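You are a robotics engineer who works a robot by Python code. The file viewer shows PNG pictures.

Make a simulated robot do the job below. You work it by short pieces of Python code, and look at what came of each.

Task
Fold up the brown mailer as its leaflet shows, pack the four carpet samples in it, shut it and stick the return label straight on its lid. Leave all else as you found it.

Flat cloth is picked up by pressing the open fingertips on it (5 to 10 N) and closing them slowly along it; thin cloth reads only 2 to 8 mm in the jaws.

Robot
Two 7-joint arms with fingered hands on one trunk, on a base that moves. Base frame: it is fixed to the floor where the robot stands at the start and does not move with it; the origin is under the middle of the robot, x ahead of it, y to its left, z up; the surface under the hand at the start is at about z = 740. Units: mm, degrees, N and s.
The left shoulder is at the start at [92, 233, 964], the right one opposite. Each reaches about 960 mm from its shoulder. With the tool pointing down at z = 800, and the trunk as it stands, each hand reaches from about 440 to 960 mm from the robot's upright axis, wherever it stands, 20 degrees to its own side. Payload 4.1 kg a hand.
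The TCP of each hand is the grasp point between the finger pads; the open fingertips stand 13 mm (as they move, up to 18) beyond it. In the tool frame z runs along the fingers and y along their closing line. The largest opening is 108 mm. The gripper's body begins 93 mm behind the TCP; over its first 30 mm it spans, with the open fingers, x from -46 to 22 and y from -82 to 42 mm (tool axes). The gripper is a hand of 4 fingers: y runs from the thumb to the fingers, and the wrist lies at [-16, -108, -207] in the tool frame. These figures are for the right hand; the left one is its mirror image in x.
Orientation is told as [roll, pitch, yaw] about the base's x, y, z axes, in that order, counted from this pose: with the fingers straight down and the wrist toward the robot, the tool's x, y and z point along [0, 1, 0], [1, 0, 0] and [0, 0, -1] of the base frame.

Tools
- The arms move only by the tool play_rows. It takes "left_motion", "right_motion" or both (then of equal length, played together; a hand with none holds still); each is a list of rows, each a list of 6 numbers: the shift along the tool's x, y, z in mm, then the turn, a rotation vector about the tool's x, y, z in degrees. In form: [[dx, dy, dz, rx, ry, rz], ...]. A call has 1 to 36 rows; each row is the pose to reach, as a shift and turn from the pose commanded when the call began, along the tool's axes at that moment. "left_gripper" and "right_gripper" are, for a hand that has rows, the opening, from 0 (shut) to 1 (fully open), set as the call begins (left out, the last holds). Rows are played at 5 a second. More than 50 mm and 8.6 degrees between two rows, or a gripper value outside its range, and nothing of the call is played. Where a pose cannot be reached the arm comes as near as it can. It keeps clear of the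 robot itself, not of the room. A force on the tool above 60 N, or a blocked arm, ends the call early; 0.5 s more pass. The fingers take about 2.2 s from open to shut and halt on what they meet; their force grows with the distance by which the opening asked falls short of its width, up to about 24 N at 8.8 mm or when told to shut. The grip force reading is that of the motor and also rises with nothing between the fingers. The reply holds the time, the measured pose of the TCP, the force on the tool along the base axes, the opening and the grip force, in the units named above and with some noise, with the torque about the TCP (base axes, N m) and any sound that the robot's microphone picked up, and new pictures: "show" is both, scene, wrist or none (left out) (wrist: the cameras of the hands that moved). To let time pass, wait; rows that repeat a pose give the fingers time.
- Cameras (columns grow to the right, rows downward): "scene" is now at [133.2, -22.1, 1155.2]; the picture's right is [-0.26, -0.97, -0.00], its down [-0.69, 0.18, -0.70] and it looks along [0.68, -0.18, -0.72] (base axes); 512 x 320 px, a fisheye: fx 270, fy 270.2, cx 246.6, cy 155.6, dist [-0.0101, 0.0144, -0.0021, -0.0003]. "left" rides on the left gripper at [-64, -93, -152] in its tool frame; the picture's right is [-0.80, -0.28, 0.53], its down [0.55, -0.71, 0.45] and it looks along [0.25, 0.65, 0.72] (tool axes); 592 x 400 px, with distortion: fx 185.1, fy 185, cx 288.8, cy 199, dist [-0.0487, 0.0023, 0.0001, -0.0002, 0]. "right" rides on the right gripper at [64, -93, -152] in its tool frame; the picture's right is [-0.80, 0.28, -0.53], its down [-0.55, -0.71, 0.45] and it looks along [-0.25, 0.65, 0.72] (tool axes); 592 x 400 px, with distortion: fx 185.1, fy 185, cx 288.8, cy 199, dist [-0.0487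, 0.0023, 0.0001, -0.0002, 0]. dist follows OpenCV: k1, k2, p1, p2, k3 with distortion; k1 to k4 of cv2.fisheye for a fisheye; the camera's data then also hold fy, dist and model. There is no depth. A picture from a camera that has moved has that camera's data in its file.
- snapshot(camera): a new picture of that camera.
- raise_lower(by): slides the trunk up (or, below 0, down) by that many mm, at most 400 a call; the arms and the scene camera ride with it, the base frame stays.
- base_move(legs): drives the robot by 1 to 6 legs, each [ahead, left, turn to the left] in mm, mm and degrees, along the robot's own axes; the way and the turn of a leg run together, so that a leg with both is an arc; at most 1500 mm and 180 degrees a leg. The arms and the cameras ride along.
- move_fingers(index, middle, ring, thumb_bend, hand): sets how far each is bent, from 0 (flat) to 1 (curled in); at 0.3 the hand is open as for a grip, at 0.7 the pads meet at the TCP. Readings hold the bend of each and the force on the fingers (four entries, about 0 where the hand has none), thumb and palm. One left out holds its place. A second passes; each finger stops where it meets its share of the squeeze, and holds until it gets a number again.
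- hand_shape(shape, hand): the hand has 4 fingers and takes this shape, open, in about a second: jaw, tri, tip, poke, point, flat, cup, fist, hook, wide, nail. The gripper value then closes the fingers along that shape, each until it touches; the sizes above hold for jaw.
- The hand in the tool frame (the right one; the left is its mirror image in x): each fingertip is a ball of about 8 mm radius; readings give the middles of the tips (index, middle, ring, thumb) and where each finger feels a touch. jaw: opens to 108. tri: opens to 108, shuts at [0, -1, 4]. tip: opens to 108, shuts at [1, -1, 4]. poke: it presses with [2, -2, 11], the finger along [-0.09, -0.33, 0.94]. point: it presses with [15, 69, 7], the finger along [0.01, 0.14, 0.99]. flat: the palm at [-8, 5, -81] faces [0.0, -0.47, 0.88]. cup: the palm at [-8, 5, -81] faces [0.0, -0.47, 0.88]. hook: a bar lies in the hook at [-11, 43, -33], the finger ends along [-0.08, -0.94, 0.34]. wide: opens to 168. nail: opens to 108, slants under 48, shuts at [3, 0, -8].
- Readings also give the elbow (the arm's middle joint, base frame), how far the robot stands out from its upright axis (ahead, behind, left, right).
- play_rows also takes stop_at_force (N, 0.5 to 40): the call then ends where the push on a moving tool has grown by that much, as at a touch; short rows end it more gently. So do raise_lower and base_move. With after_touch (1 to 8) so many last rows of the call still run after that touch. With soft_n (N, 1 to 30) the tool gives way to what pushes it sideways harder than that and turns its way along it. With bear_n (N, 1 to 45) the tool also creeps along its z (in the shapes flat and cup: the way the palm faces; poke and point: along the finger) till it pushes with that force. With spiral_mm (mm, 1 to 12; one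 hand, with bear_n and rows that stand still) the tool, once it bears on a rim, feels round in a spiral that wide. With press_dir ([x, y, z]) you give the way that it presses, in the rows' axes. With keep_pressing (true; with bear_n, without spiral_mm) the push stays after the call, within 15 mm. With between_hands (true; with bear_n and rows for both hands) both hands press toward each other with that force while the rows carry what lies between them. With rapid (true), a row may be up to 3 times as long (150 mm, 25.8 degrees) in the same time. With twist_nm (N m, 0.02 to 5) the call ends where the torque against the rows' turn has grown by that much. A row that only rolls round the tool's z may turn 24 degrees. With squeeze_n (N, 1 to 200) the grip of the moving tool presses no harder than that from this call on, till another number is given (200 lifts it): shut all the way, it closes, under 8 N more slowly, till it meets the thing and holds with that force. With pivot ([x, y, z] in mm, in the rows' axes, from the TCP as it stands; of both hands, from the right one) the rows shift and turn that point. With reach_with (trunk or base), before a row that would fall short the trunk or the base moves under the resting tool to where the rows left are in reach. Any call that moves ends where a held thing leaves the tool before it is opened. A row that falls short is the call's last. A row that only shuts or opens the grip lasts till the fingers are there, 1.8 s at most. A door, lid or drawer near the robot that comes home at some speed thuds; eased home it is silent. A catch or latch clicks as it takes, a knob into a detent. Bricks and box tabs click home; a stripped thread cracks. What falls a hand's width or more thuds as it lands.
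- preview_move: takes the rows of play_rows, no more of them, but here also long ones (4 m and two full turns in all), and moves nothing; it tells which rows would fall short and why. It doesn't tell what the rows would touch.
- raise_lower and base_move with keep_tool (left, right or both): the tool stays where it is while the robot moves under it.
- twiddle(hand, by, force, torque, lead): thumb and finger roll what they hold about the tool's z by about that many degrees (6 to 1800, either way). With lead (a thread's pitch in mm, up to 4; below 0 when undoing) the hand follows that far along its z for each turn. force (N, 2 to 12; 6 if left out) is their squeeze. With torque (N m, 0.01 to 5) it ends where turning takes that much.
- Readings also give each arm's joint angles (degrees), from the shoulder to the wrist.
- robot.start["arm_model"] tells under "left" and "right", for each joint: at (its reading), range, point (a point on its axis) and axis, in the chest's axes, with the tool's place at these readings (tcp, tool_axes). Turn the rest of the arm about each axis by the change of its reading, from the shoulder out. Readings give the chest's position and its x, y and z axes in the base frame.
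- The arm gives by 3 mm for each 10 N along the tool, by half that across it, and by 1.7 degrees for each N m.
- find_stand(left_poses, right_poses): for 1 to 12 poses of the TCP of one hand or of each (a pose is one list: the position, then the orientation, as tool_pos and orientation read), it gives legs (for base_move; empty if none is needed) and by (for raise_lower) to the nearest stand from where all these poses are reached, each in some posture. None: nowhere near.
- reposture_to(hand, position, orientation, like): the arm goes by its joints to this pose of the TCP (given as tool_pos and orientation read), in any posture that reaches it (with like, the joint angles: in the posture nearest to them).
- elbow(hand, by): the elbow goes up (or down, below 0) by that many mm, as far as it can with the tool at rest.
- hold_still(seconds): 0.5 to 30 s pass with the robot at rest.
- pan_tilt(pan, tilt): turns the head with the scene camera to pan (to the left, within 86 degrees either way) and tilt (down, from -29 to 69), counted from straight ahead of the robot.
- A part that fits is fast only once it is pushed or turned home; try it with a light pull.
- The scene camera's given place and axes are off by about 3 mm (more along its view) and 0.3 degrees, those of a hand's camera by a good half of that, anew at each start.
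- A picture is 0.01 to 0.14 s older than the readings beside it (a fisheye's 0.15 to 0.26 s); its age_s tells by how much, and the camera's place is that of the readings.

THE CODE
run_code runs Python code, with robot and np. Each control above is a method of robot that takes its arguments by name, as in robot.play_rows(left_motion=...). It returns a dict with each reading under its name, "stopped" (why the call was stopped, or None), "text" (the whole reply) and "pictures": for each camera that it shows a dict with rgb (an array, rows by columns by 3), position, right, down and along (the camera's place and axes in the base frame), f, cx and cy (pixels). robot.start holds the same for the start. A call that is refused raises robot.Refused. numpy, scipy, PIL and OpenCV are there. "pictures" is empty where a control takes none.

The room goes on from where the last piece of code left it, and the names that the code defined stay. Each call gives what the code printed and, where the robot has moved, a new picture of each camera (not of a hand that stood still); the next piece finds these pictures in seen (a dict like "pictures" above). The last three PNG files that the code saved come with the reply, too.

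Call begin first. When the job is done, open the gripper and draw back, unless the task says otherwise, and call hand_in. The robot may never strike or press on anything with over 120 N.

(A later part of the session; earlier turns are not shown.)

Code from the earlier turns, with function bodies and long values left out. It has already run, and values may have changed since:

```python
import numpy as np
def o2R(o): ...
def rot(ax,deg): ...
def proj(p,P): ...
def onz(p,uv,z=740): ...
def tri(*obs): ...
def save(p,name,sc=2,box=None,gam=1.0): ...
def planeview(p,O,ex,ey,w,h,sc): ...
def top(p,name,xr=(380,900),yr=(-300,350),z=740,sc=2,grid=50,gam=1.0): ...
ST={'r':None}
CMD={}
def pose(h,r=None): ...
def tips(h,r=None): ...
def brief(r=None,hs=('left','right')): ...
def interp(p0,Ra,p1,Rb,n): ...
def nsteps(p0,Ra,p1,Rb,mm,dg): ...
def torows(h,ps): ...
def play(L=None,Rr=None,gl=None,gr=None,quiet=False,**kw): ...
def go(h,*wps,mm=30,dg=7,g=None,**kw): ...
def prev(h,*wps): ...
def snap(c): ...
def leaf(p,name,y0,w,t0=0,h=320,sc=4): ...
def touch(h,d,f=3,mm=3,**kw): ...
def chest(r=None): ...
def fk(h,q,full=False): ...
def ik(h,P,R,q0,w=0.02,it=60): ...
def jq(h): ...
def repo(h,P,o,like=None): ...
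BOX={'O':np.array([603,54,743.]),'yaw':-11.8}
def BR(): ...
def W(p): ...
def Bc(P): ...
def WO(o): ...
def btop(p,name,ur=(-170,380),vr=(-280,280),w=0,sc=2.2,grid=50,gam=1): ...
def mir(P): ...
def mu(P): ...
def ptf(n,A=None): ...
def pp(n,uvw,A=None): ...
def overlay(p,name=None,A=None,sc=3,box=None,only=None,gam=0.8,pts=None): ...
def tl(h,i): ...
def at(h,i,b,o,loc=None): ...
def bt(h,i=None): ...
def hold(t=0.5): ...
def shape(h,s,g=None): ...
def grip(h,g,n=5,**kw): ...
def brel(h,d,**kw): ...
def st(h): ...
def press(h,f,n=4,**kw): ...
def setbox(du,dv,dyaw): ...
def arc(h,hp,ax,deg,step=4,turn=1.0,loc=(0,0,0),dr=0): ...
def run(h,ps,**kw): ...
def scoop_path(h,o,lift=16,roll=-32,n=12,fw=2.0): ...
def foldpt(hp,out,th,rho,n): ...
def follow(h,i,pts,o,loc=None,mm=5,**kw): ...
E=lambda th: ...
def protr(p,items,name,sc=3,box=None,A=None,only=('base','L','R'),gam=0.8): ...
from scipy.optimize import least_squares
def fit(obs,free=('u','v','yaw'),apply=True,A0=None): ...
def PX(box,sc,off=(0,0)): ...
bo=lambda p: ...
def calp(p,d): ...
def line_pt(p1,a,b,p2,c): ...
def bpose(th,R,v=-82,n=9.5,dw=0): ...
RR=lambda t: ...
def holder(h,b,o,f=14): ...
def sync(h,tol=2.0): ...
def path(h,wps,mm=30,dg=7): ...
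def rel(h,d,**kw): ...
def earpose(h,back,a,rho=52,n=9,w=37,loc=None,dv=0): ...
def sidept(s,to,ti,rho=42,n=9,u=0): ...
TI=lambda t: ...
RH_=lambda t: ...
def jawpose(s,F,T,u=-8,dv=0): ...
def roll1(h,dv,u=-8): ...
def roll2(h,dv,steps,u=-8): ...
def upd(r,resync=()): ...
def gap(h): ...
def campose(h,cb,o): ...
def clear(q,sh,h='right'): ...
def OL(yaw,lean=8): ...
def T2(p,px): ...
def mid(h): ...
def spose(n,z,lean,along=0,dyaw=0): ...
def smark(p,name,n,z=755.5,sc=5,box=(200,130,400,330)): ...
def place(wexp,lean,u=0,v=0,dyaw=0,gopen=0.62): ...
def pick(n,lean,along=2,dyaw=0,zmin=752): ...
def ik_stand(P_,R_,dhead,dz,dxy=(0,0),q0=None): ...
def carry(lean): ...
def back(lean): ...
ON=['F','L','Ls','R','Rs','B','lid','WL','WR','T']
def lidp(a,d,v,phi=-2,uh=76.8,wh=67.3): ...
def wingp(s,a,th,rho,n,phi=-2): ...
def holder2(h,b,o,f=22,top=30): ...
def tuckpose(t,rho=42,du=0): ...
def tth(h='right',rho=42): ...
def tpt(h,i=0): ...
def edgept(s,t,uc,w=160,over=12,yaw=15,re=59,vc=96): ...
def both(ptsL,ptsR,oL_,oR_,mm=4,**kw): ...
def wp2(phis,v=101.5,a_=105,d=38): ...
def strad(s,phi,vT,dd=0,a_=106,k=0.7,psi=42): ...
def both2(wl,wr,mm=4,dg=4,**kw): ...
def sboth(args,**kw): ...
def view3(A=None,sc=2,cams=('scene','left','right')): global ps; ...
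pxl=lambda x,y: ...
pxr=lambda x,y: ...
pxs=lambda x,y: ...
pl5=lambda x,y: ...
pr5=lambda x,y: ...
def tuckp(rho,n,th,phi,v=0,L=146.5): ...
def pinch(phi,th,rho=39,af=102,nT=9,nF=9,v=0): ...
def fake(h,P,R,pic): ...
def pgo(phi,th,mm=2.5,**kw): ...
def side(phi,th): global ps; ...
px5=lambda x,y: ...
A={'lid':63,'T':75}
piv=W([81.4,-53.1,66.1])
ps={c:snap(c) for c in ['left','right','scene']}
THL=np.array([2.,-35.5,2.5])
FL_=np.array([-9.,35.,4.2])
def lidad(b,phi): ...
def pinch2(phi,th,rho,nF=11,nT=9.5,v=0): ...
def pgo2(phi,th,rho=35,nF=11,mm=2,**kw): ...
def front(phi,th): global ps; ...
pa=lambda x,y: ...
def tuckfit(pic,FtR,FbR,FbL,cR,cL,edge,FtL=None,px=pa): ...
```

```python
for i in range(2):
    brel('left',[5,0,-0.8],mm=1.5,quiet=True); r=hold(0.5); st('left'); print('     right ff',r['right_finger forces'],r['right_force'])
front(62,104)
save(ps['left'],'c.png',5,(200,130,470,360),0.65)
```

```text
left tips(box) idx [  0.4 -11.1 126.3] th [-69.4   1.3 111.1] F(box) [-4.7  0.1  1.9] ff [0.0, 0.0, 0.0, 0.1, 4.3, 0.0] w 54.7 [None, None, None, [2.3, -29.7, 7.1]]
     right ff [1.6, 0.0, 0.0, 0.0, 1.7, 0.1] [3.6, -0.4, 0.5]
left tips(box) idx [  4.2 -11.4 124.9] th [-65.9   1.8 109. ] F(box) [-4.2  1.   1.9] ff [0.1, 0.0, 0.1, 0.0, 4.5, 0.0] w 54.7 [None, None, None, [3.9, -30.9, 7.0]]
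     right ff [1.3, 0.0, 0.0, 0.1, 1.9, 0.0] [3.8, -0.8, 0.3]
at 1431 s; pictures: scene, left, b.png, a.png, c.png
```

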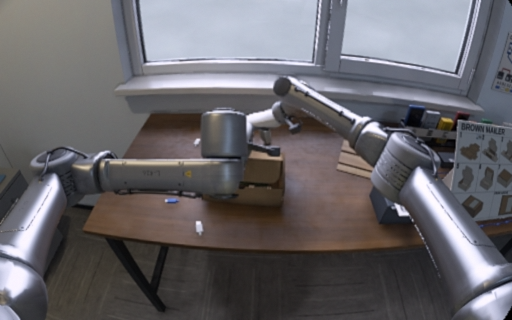

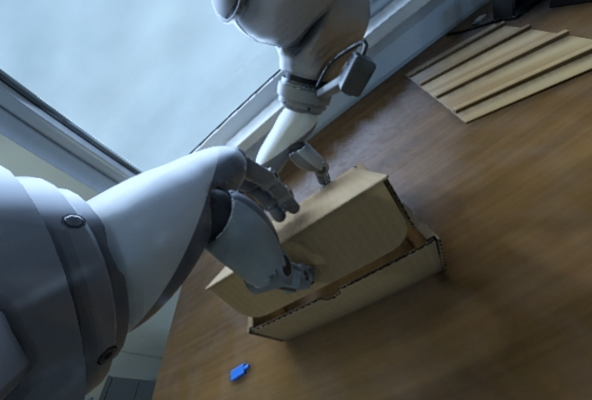

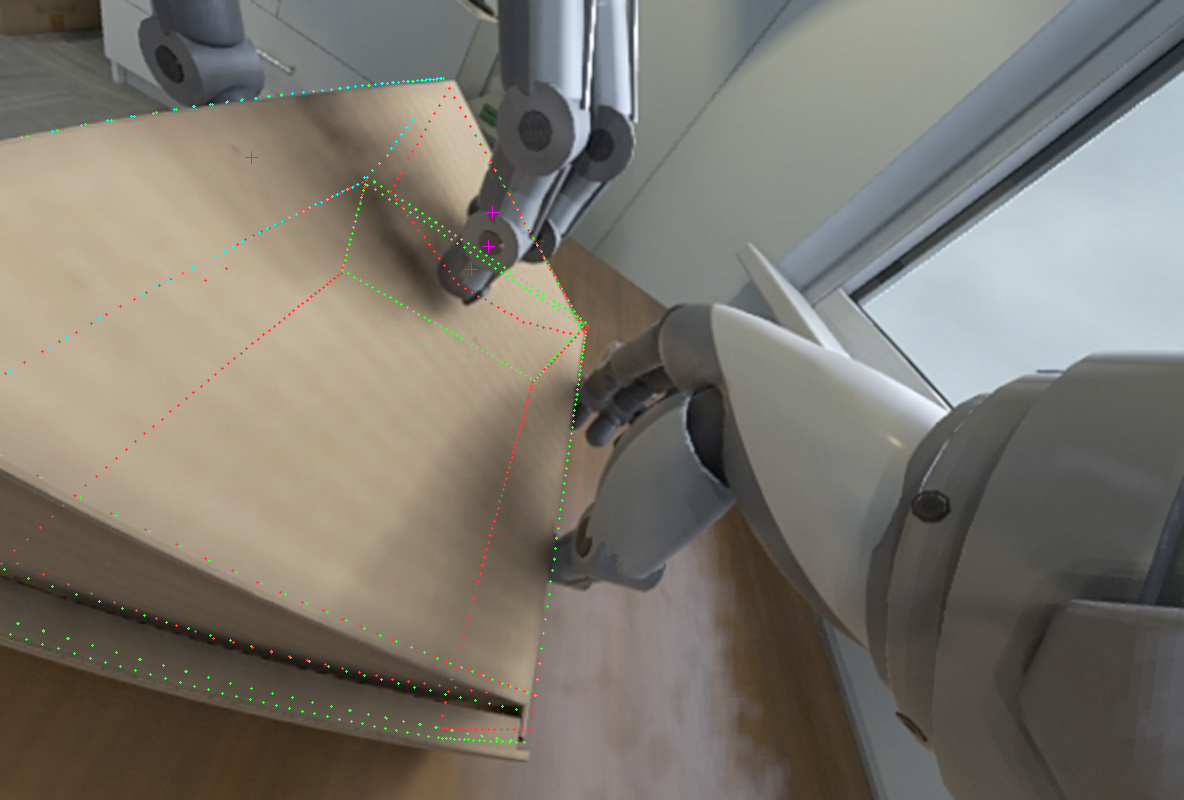

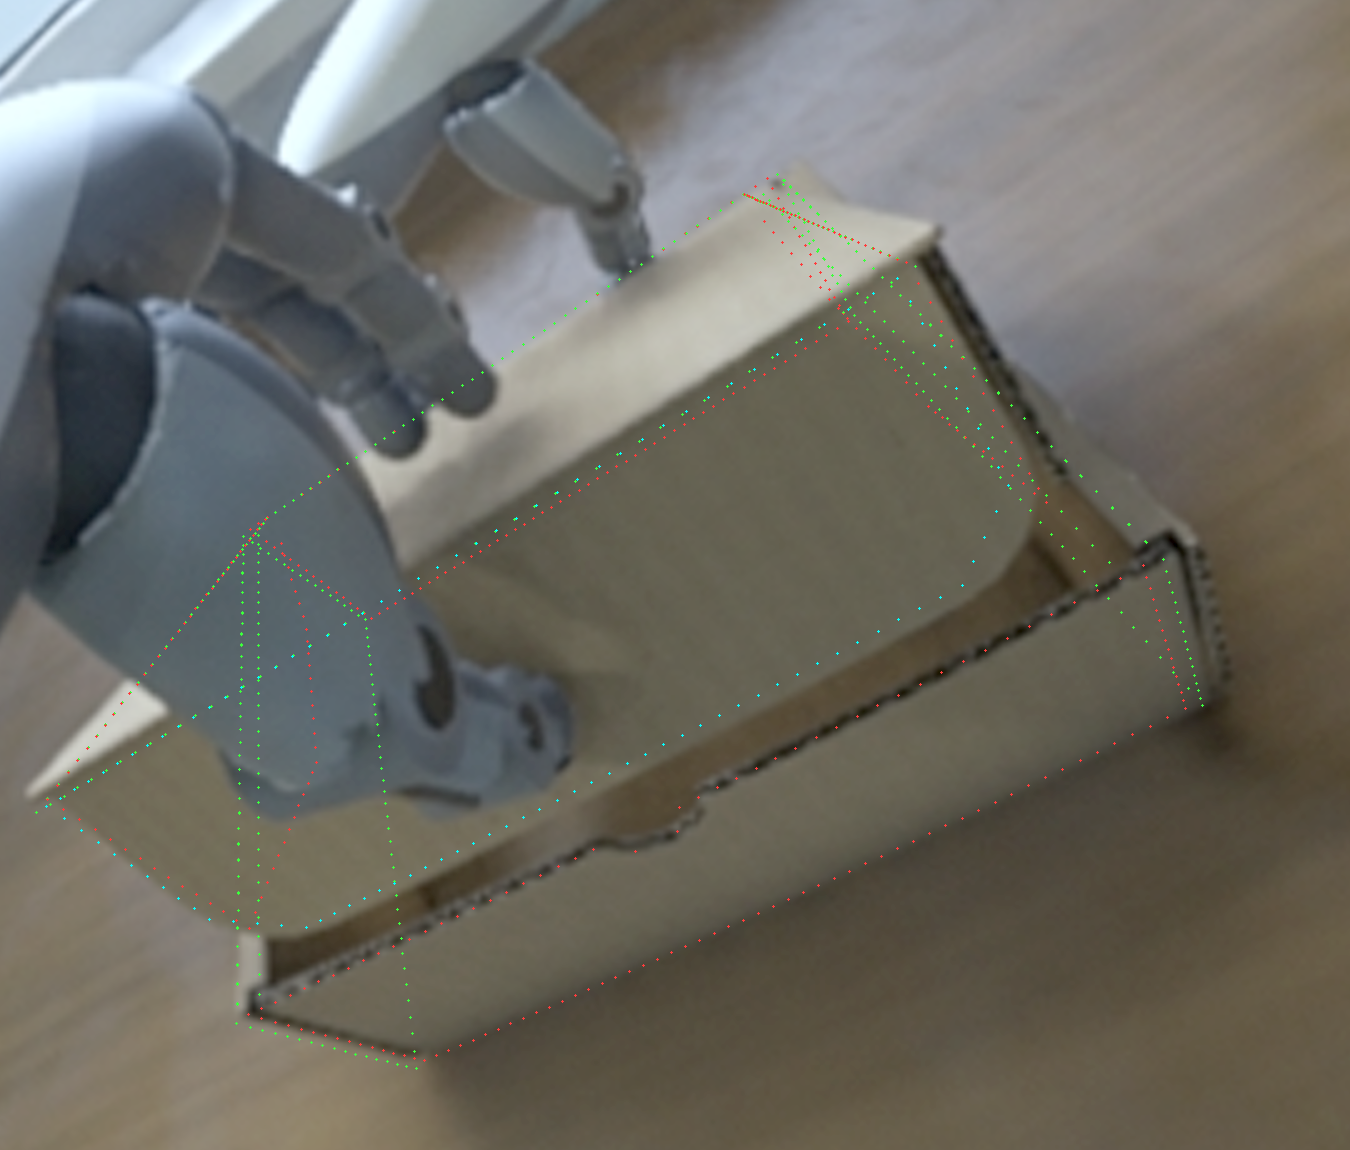

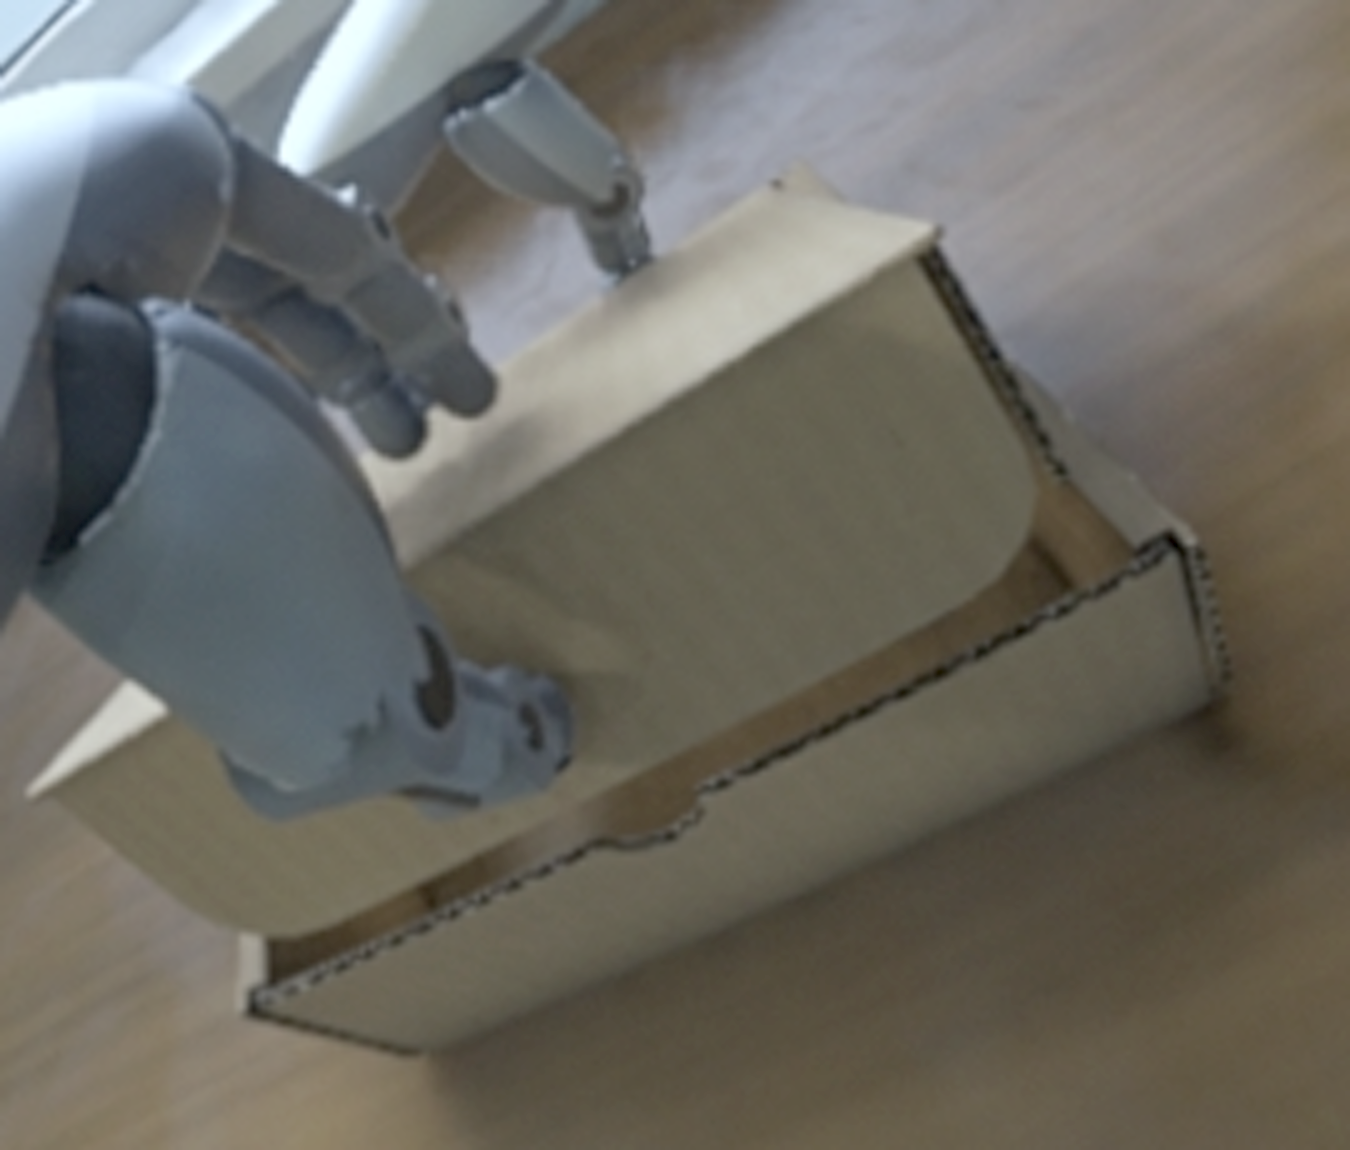

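```python
x=tuckfit(ps['left'],(1170,540),(1203,708),(418,1053),(920,255),(42,797),[(940,618),(700,742),(400,897)],(253,1005))
print(bt('left'))
```

```text
du,dv,dw,dyaw [ 0.1 -4.1  4.2 -0.4] phi 62.6 th 100.2 tip [-72.3   0.   76.7] R 149.3 rms 0.87
[[  4.2 -11.4 124.9]
 [  4.3   7.3 124.6]
 [ -1.1  24.6 127.7]
 [-65.9   1.8 109. ]]
at 1431 s; pictures: none, as the robot has not moved
```

```python
p,R=CMD['left']; T=p+R@THL; Q=BR()@rot('y',6.5)@BR().T
go('left',(T+BR()@[2.5,0,-0.5]-Q@R@THL,Q@R),mm=1.5,dg=1.5,quiet=True); hold(0.5); st('left')
def hinge_turn(h,deg,mm=1.5,**kw):
    p,R=CMD[h]; H=W([76.8,0,67.3]); n=max(1,int(abs(deg)/1.0)); wps=[]
    for k in range(1,n+1):
        Q=BR()@rot('y',-deg*k/n)@BR().T; wps.append((H+Q@(p-H),Q@R))
    r=go(h,*wps,mm=mm,dg=2,quiet=True,**kw); r=hold(0.5); st(h); return r
r=hinge_turn('left',2); r=hinge_turn('left',2)
print('right ff',r['right_finger forces'],r['right_force'])
ps={c:snap(c) for c in ['left','right']}
save(ps['left'],'c.png',5,(200,130,470,360),0.65); overlay(ps['right'],'b.png',{'lid':68,'T':103},2,None,ON,pts=tips('left'))
```

```text
left tips(box) idx [  9.  -11.9 116.6] th [-62.    1.6 109.3] F(box) [-2.6  1.2  2.6] ff [0.4, 2.0, 0.0, 0.0, 3.6, 0.0] w 55.2 [[-8.7, 30.1, 9.1], [9.6, 34.9, 12.9], None, [3.0, -29.6, 5.8]]
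left tips(box) idx [  6.4 -11.1 114.1] th [-64.3   2.3 104.1] F(box) [-1.8 -1.5  2.3] ff [0.1, 2.4, 0.0, 0.0, 3.9, 0.1] w 54.8 [None, [9.4, 35.4, 12.7], None, [4.2, -30.4, 5.7]]
left tips(box) idx [  5.3 -11.6 113.8] th [-65.8  -0.3 101.5] F(box) [-0.8  0.3  1.9] ff [0.0, 2.5, 0.0, 0.0, 3.1, 0.0] w 53.8 [None, [10.3, 33.8, 13.1], None, [3.1, -28.7, 6.6]]
right ff [1.4, 0.0, 0.0, 0.0, 1.5, 0.1] [2.9, -1.0, 0.8]
at 1437 s; pictures: scene, left, c.png, b.png
```

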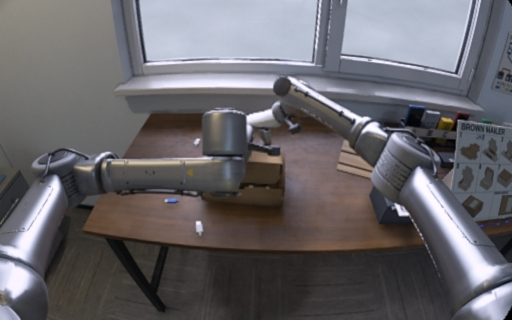

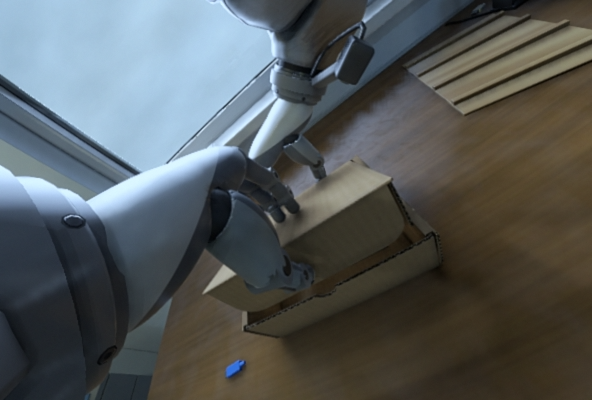

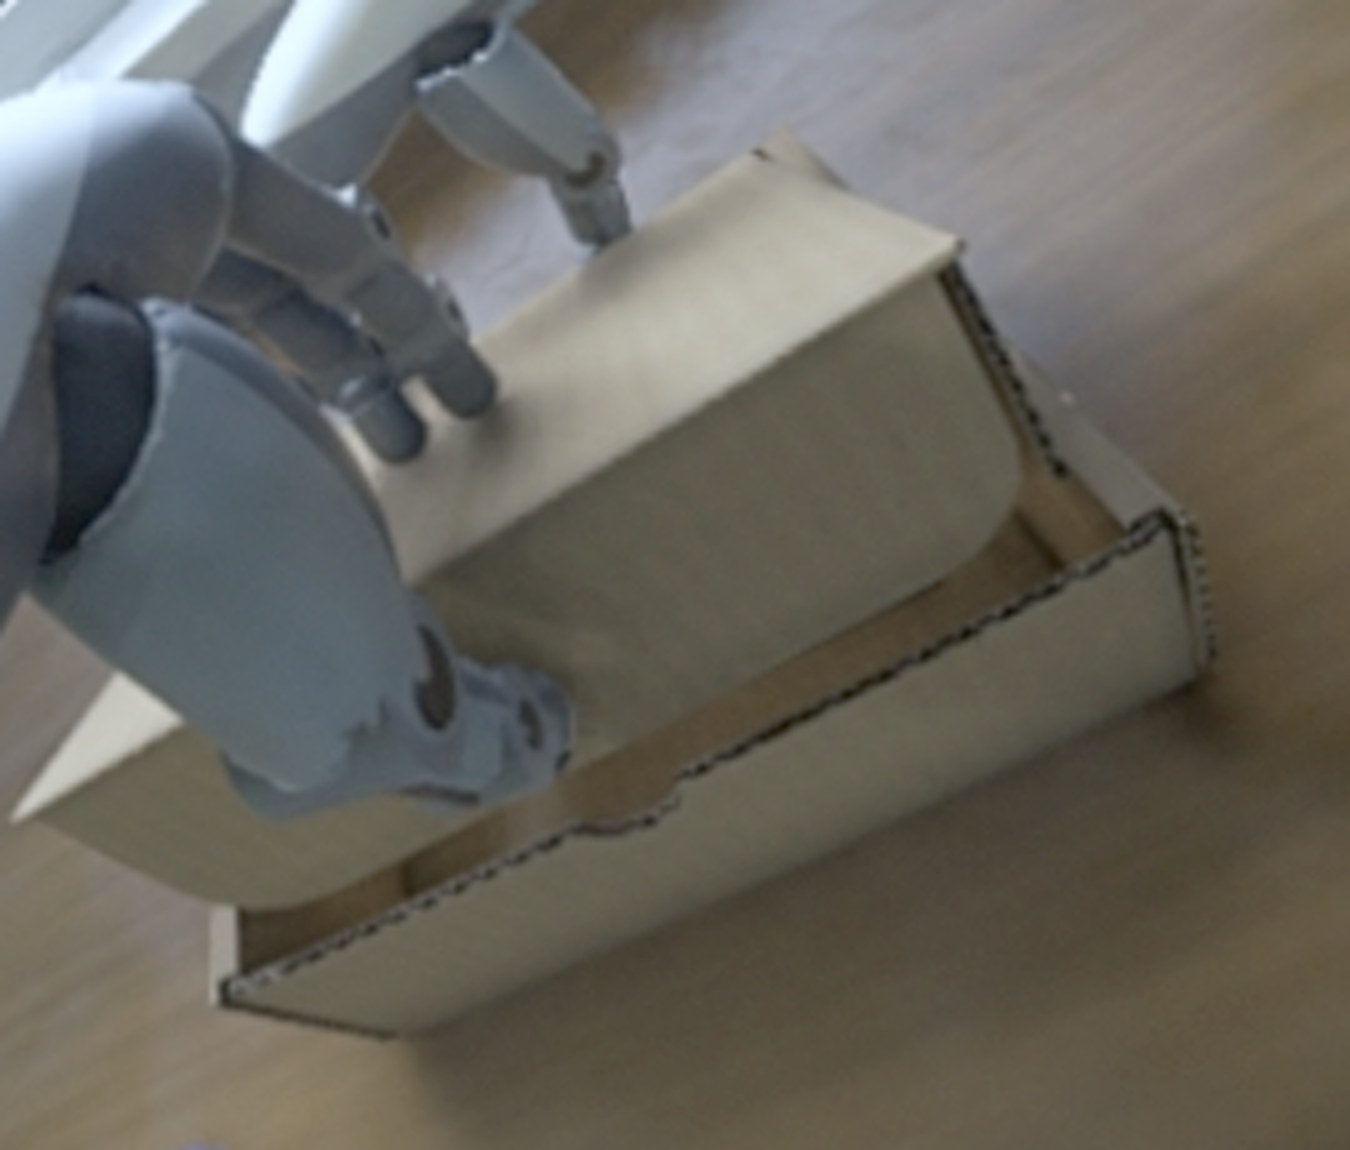

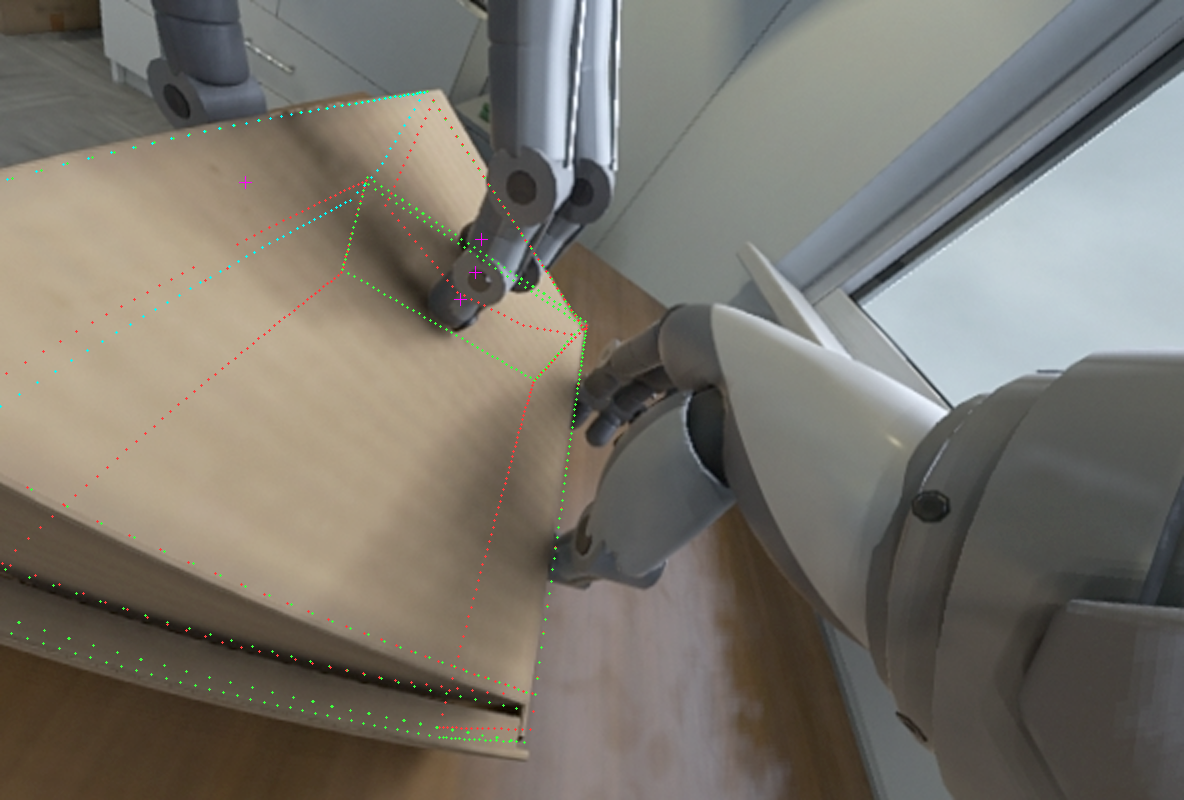

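```python
x=tuckfit(ps['left'],(1162,517),(1195,682),(392,1036),(942,265),(25,818),[(900,602),(680,716),(380,872)],(225,995))
for i in range(3):
    r=hinge_turn('left',2.7)
    if np.linalg.norm(r['left_force'])>9: break
print('right ff',r['right_finger forces'],r['right_force'])
ps={c:snap(c) for c in ['left','right']}
save(ps['left'],'c.png',5,(200,130,470,360),0.65); overlay(ps['right'],'b.png',{'lid':76,'T':103},2,None,ON,pts=tips('left'))
```

```text
du,dv,dw,dyaw [ 0.  -4.2  6.6 -0.6] phi 65.6 th 106.6 tip [-65.9   0.   67.6] R 142.7 rms 0.99
left tips(box) idx [  3.2 -11.5 110.4] th [-67.    1.6  94.2] F(box) [-1.3  0.4  2.2] ff [0.0, 1.7, 0.1, 0.0, 2.9, 0.0] w 54.2 [None, [8.7, 33.6, 13.4], None, [4.6, -29.5, 6.7]]
left tips(box) idx [  2.1 -11.  104.8] th [-67.3   1.   85.9] F(box) [-3.3  0.5  3.1] ff [0.3, 1.7, 0.1, 0.1, 3.3, 0.0] w 54.8 [None, [7.6, 33.4, 13.3], None, [2.9, -30.2, 5.2]]
left tips(box) idx [  1.2 -12.  102.6] th [-67.3  -0.   80.6] F(box) [-1.9 -0.   1.9] ff [0.3, 1.4, 0.1, 0.0, 2.8, 0.1] w 54.8 [None, [9.3, 35.0, 13.2], None, [3.5, -28.4, 5.3]]
right ff [1.2, 0.0, 0.0, 0.0, 1.8, 0.0] [2.4, -0.8, 0.4]
at 1442 s; pictures: scene, left, c.png, b.png
```

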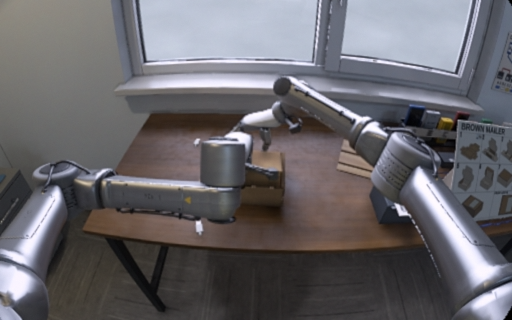

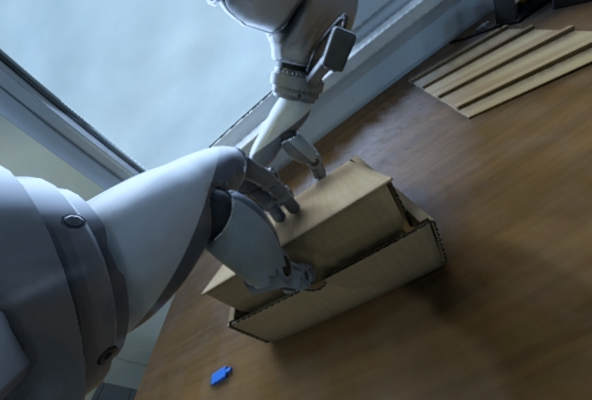

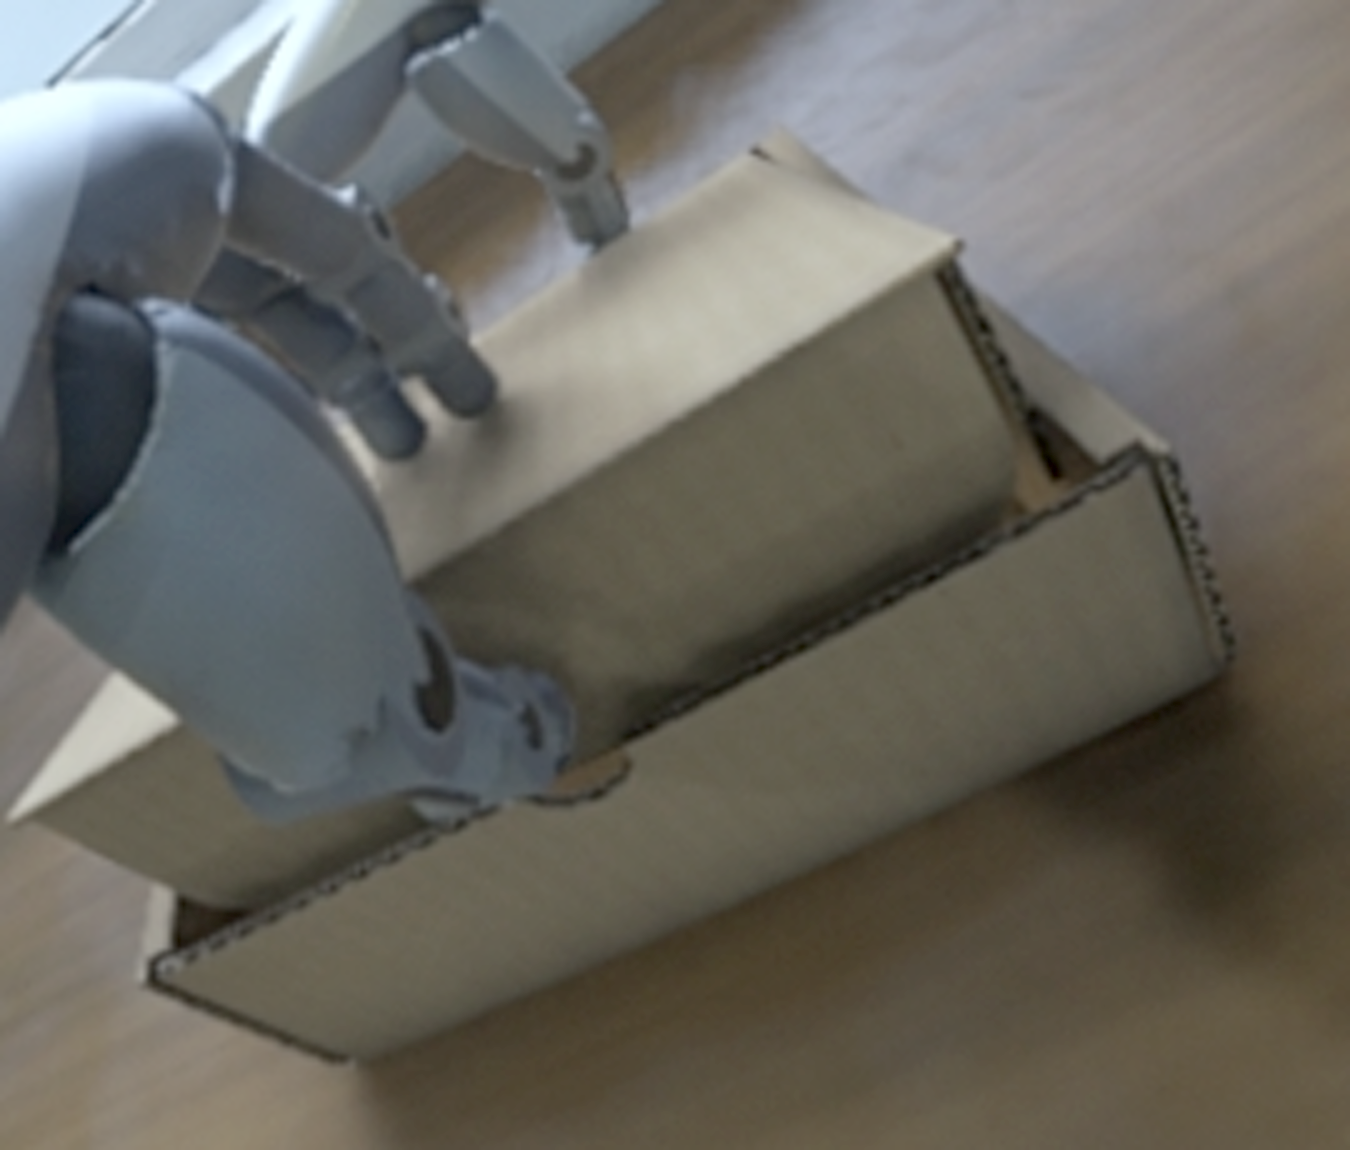

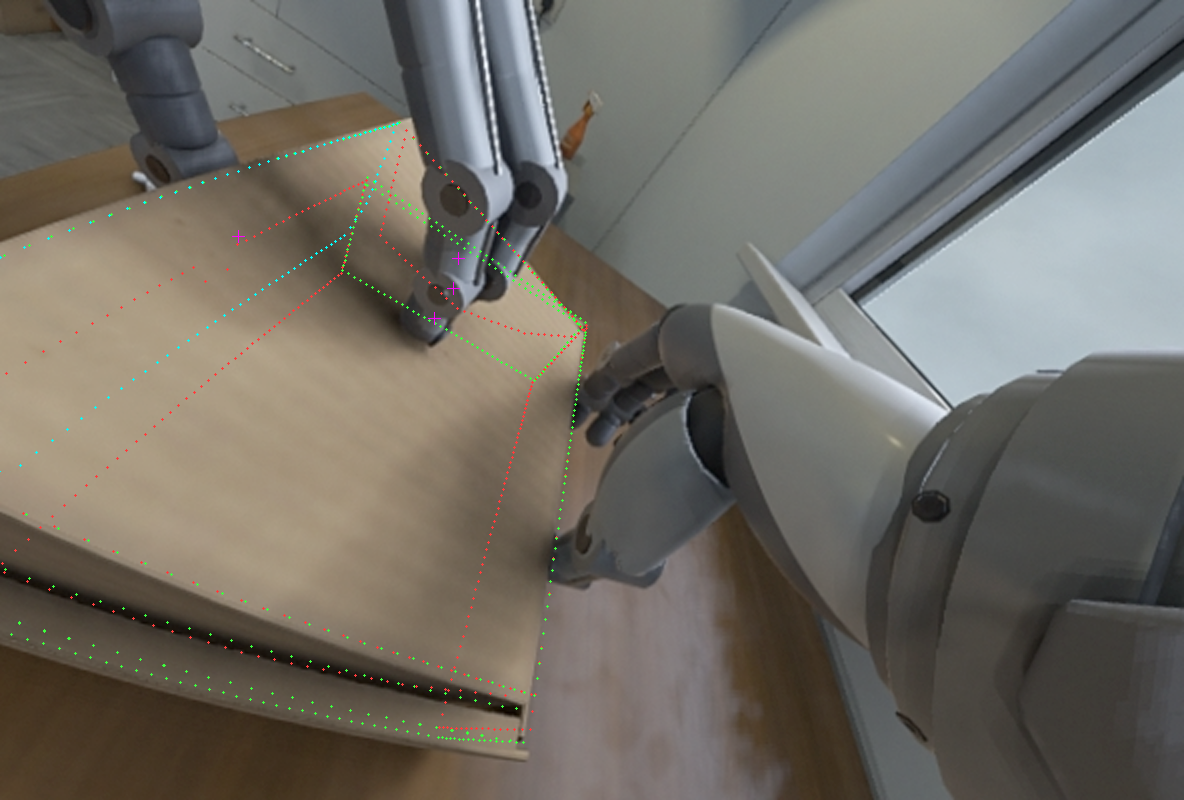

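```python
brel('left',[-7,0,4],mm=1.5,quiet=True); hold(0.5); st('left')
brel('left',[-8,0,8],mm=2,quiet=True); hold(0.5); st('left')
brel('left',[-5,0,45],mm=8,quiet=True); hold(0.5); st('left'); st('right')
ps={c:snap(c) for c in ['left','right']}
overlay(ps['left'],'c.png',{'lid':76,'T':96},5,(200,130,470,360),ON,gam=0.65); overlay(ps['right'],'b.png',{'lid':76,'T':96},2,None,ON,pts=tips('left'))
```

```text
left tips(box) idx [ -6.9 -12.5 105.6] th [-75.3  -0.1  83.3] F(box) [ 0.5 -0.6  1. ] ff [0.0, 0.6, 0.0, 0.0, 0.1, 0.1] w 54.0 [None, [10.7, 33.1, 12.7], None, None]
left tips(box) idx [-14.6 -10.8 113.9] th [-82.    0.5  91.8] F(box) [ 0.2 -0.4  0.2] ff [0.1, 0.0, 0.0, 0.1, 0.0, 0.0] w 54.5 
left tips(box) idx [-21.8 -12.6 157.4] th [-89.2  -1.3 135.3] F(box) [ 0.7  0.1 -0.4] ff [0.0, 0.0, 0.0, 0.1, 0.0, 0.1] w 54.5 
right tips(box) idx [85.8 33.6 52.9] th [ 89.1 -41.   42.8] F(box) [ 1.1 -0.1  0. ] ff [0.1, 0.1, 0.1, 0.1, 0.6, 0.0] w 58.1 [None, None, None, [7.2, -45.5, -22.9]]
at 1449 s; pictures: scene, left, c.png, b.png
```

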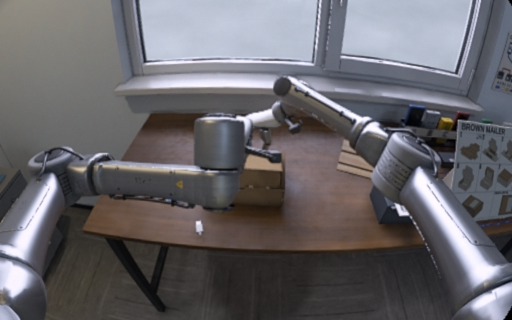

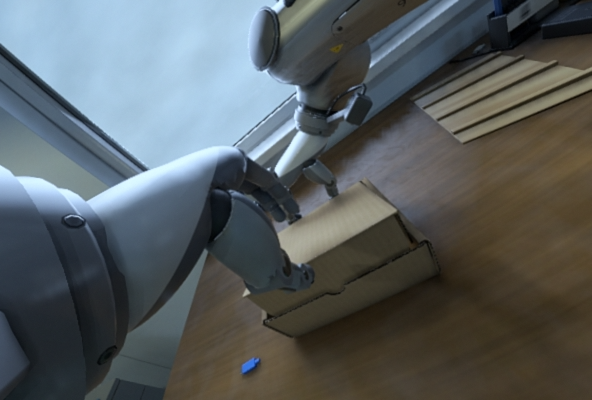

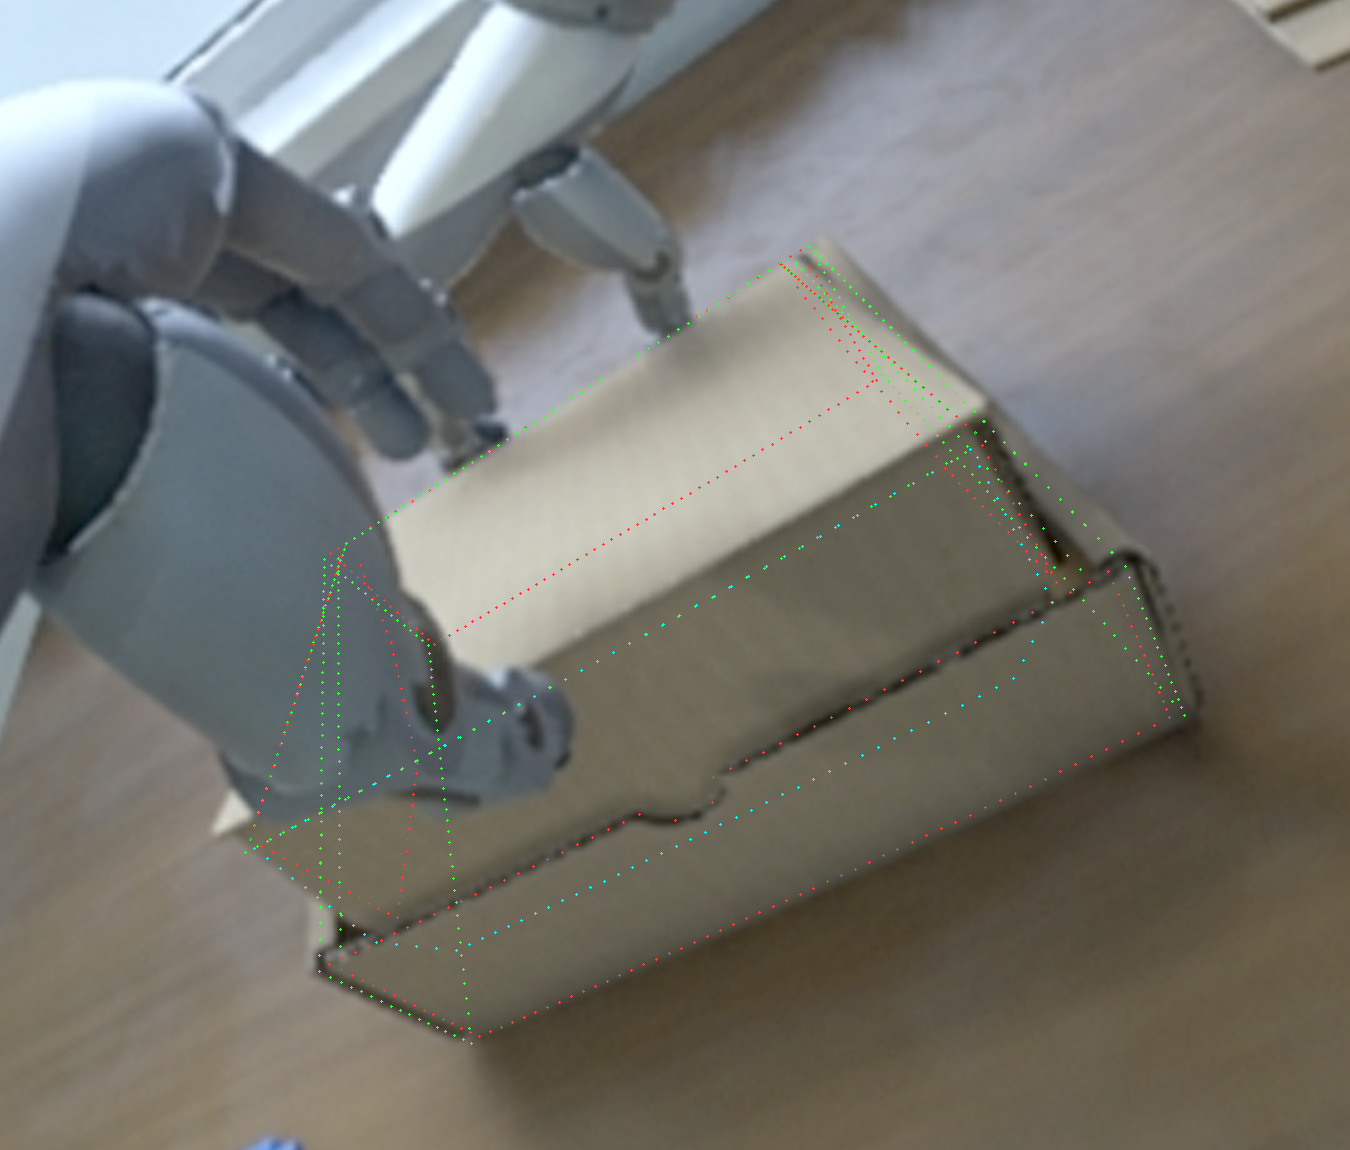

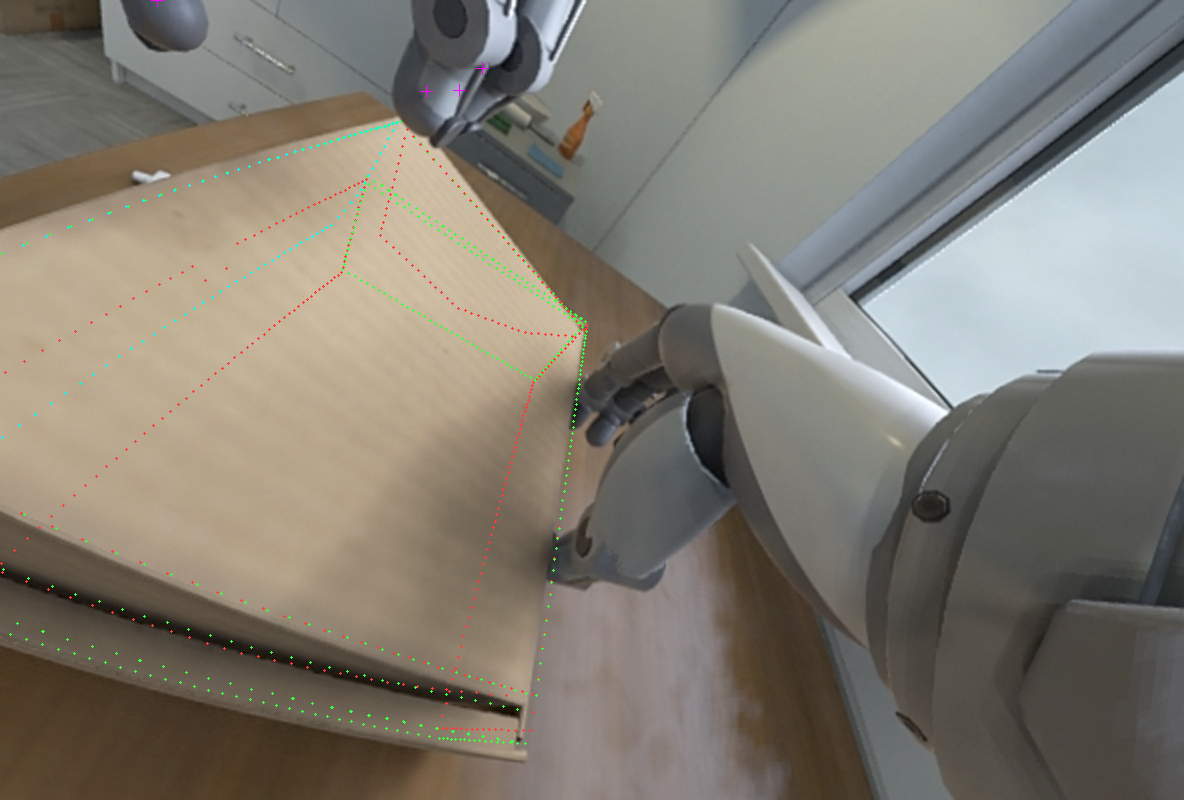

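```python
brel('right',[12,0,0],mm=4,quiet=True)
oP=rot('y',-8)@o2R([0,0,0]); locF=np.array([0.5,35.5,4.5])
follow('left',0,[lidp(124,-25,0,73),lidp(124,-11,0,73)],oP,locF,mm=6); hold(0.5); st('left')
for phi in (77,81,85,88,90):
    r=follow('left',0,[lidp(124,-10,0,phi)],oP,locF,mm=2,stop_at_force=8); r=hold(0.5); print(phi,end=' '); st('left')
    if r['left_force'][2]>7: break
ps={c:snap(c) for c in ['left','right']}
save(ps['left'],'c.png',4,(200,100,500,380),gam=0.65); overlay(ps['right'],'b.png',{'lid':92,'T':88},2,None,ON,pts=tips('left'))
```

```text
left tips(box) idx [-38.9  -7.5 115.2] th [-109.2    3.5  106. ] F(box) [0.9 0.6 1.3] ff [0.1, 1.0, 0.1, 0.1, 0.0, 0.0] w 55.0 [None, [10.9, 33.6, 12.8], None, None]
77 left tips(box) idx [-40.9  -6.7 106.4] th [-111.2    4.2   97.3] F(box) [ 0.  -0.7  0.3] ff [0.0, 0.2, 0.0, 0.0, 0.0, 0.0] w 54.7 
81 left tips(box) idx [-45.1  -8.4  96.1] th [-115.4    2.6   86.8] F(box) [ 0.7 -0.3  1.9] ff [0.0, 1.5, 0.0, 0.0, 0.0, 0.0] w 54.6 [None, [11.3, 34.4, 13.2], None, None]
85 left tips(box) idx [-47.4  -9.3  88.2] th [-117.7    1.9   78.9] F(box) [-0.4 -0.9  2.2] ff [0.0, 2.6, 0.1, 0.0, 0.0, 0.0] w 54.7 [None, [11.3, 33.1, 12.9], None, None]
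88 left tips(box) idx [-48.1 -10.   80.4] th [-118.4    0.9   71.1] F(box) [0.5 0.5 0.6] ff [0.4, 0.6, 0.0, 0.1, 0.0, 0.0] w 55.0 [[-12.2, 36.8, 13.6], [12.0, 33.5, 11.8], None, None]
90 left tips(box) idx [-49.1  -8.4  79. ] th [-119.5    2.8   70.2] F(box) [-0.7 -1.2  2.7] ff [0.0, 2.3, 0.0, 0.1, 0.0, 0.0] w 54.9 [None, [13.8, 34.7, 13.3], None, None]
at 1463 s; pictures: scene, right, left, c.png, b.png
```

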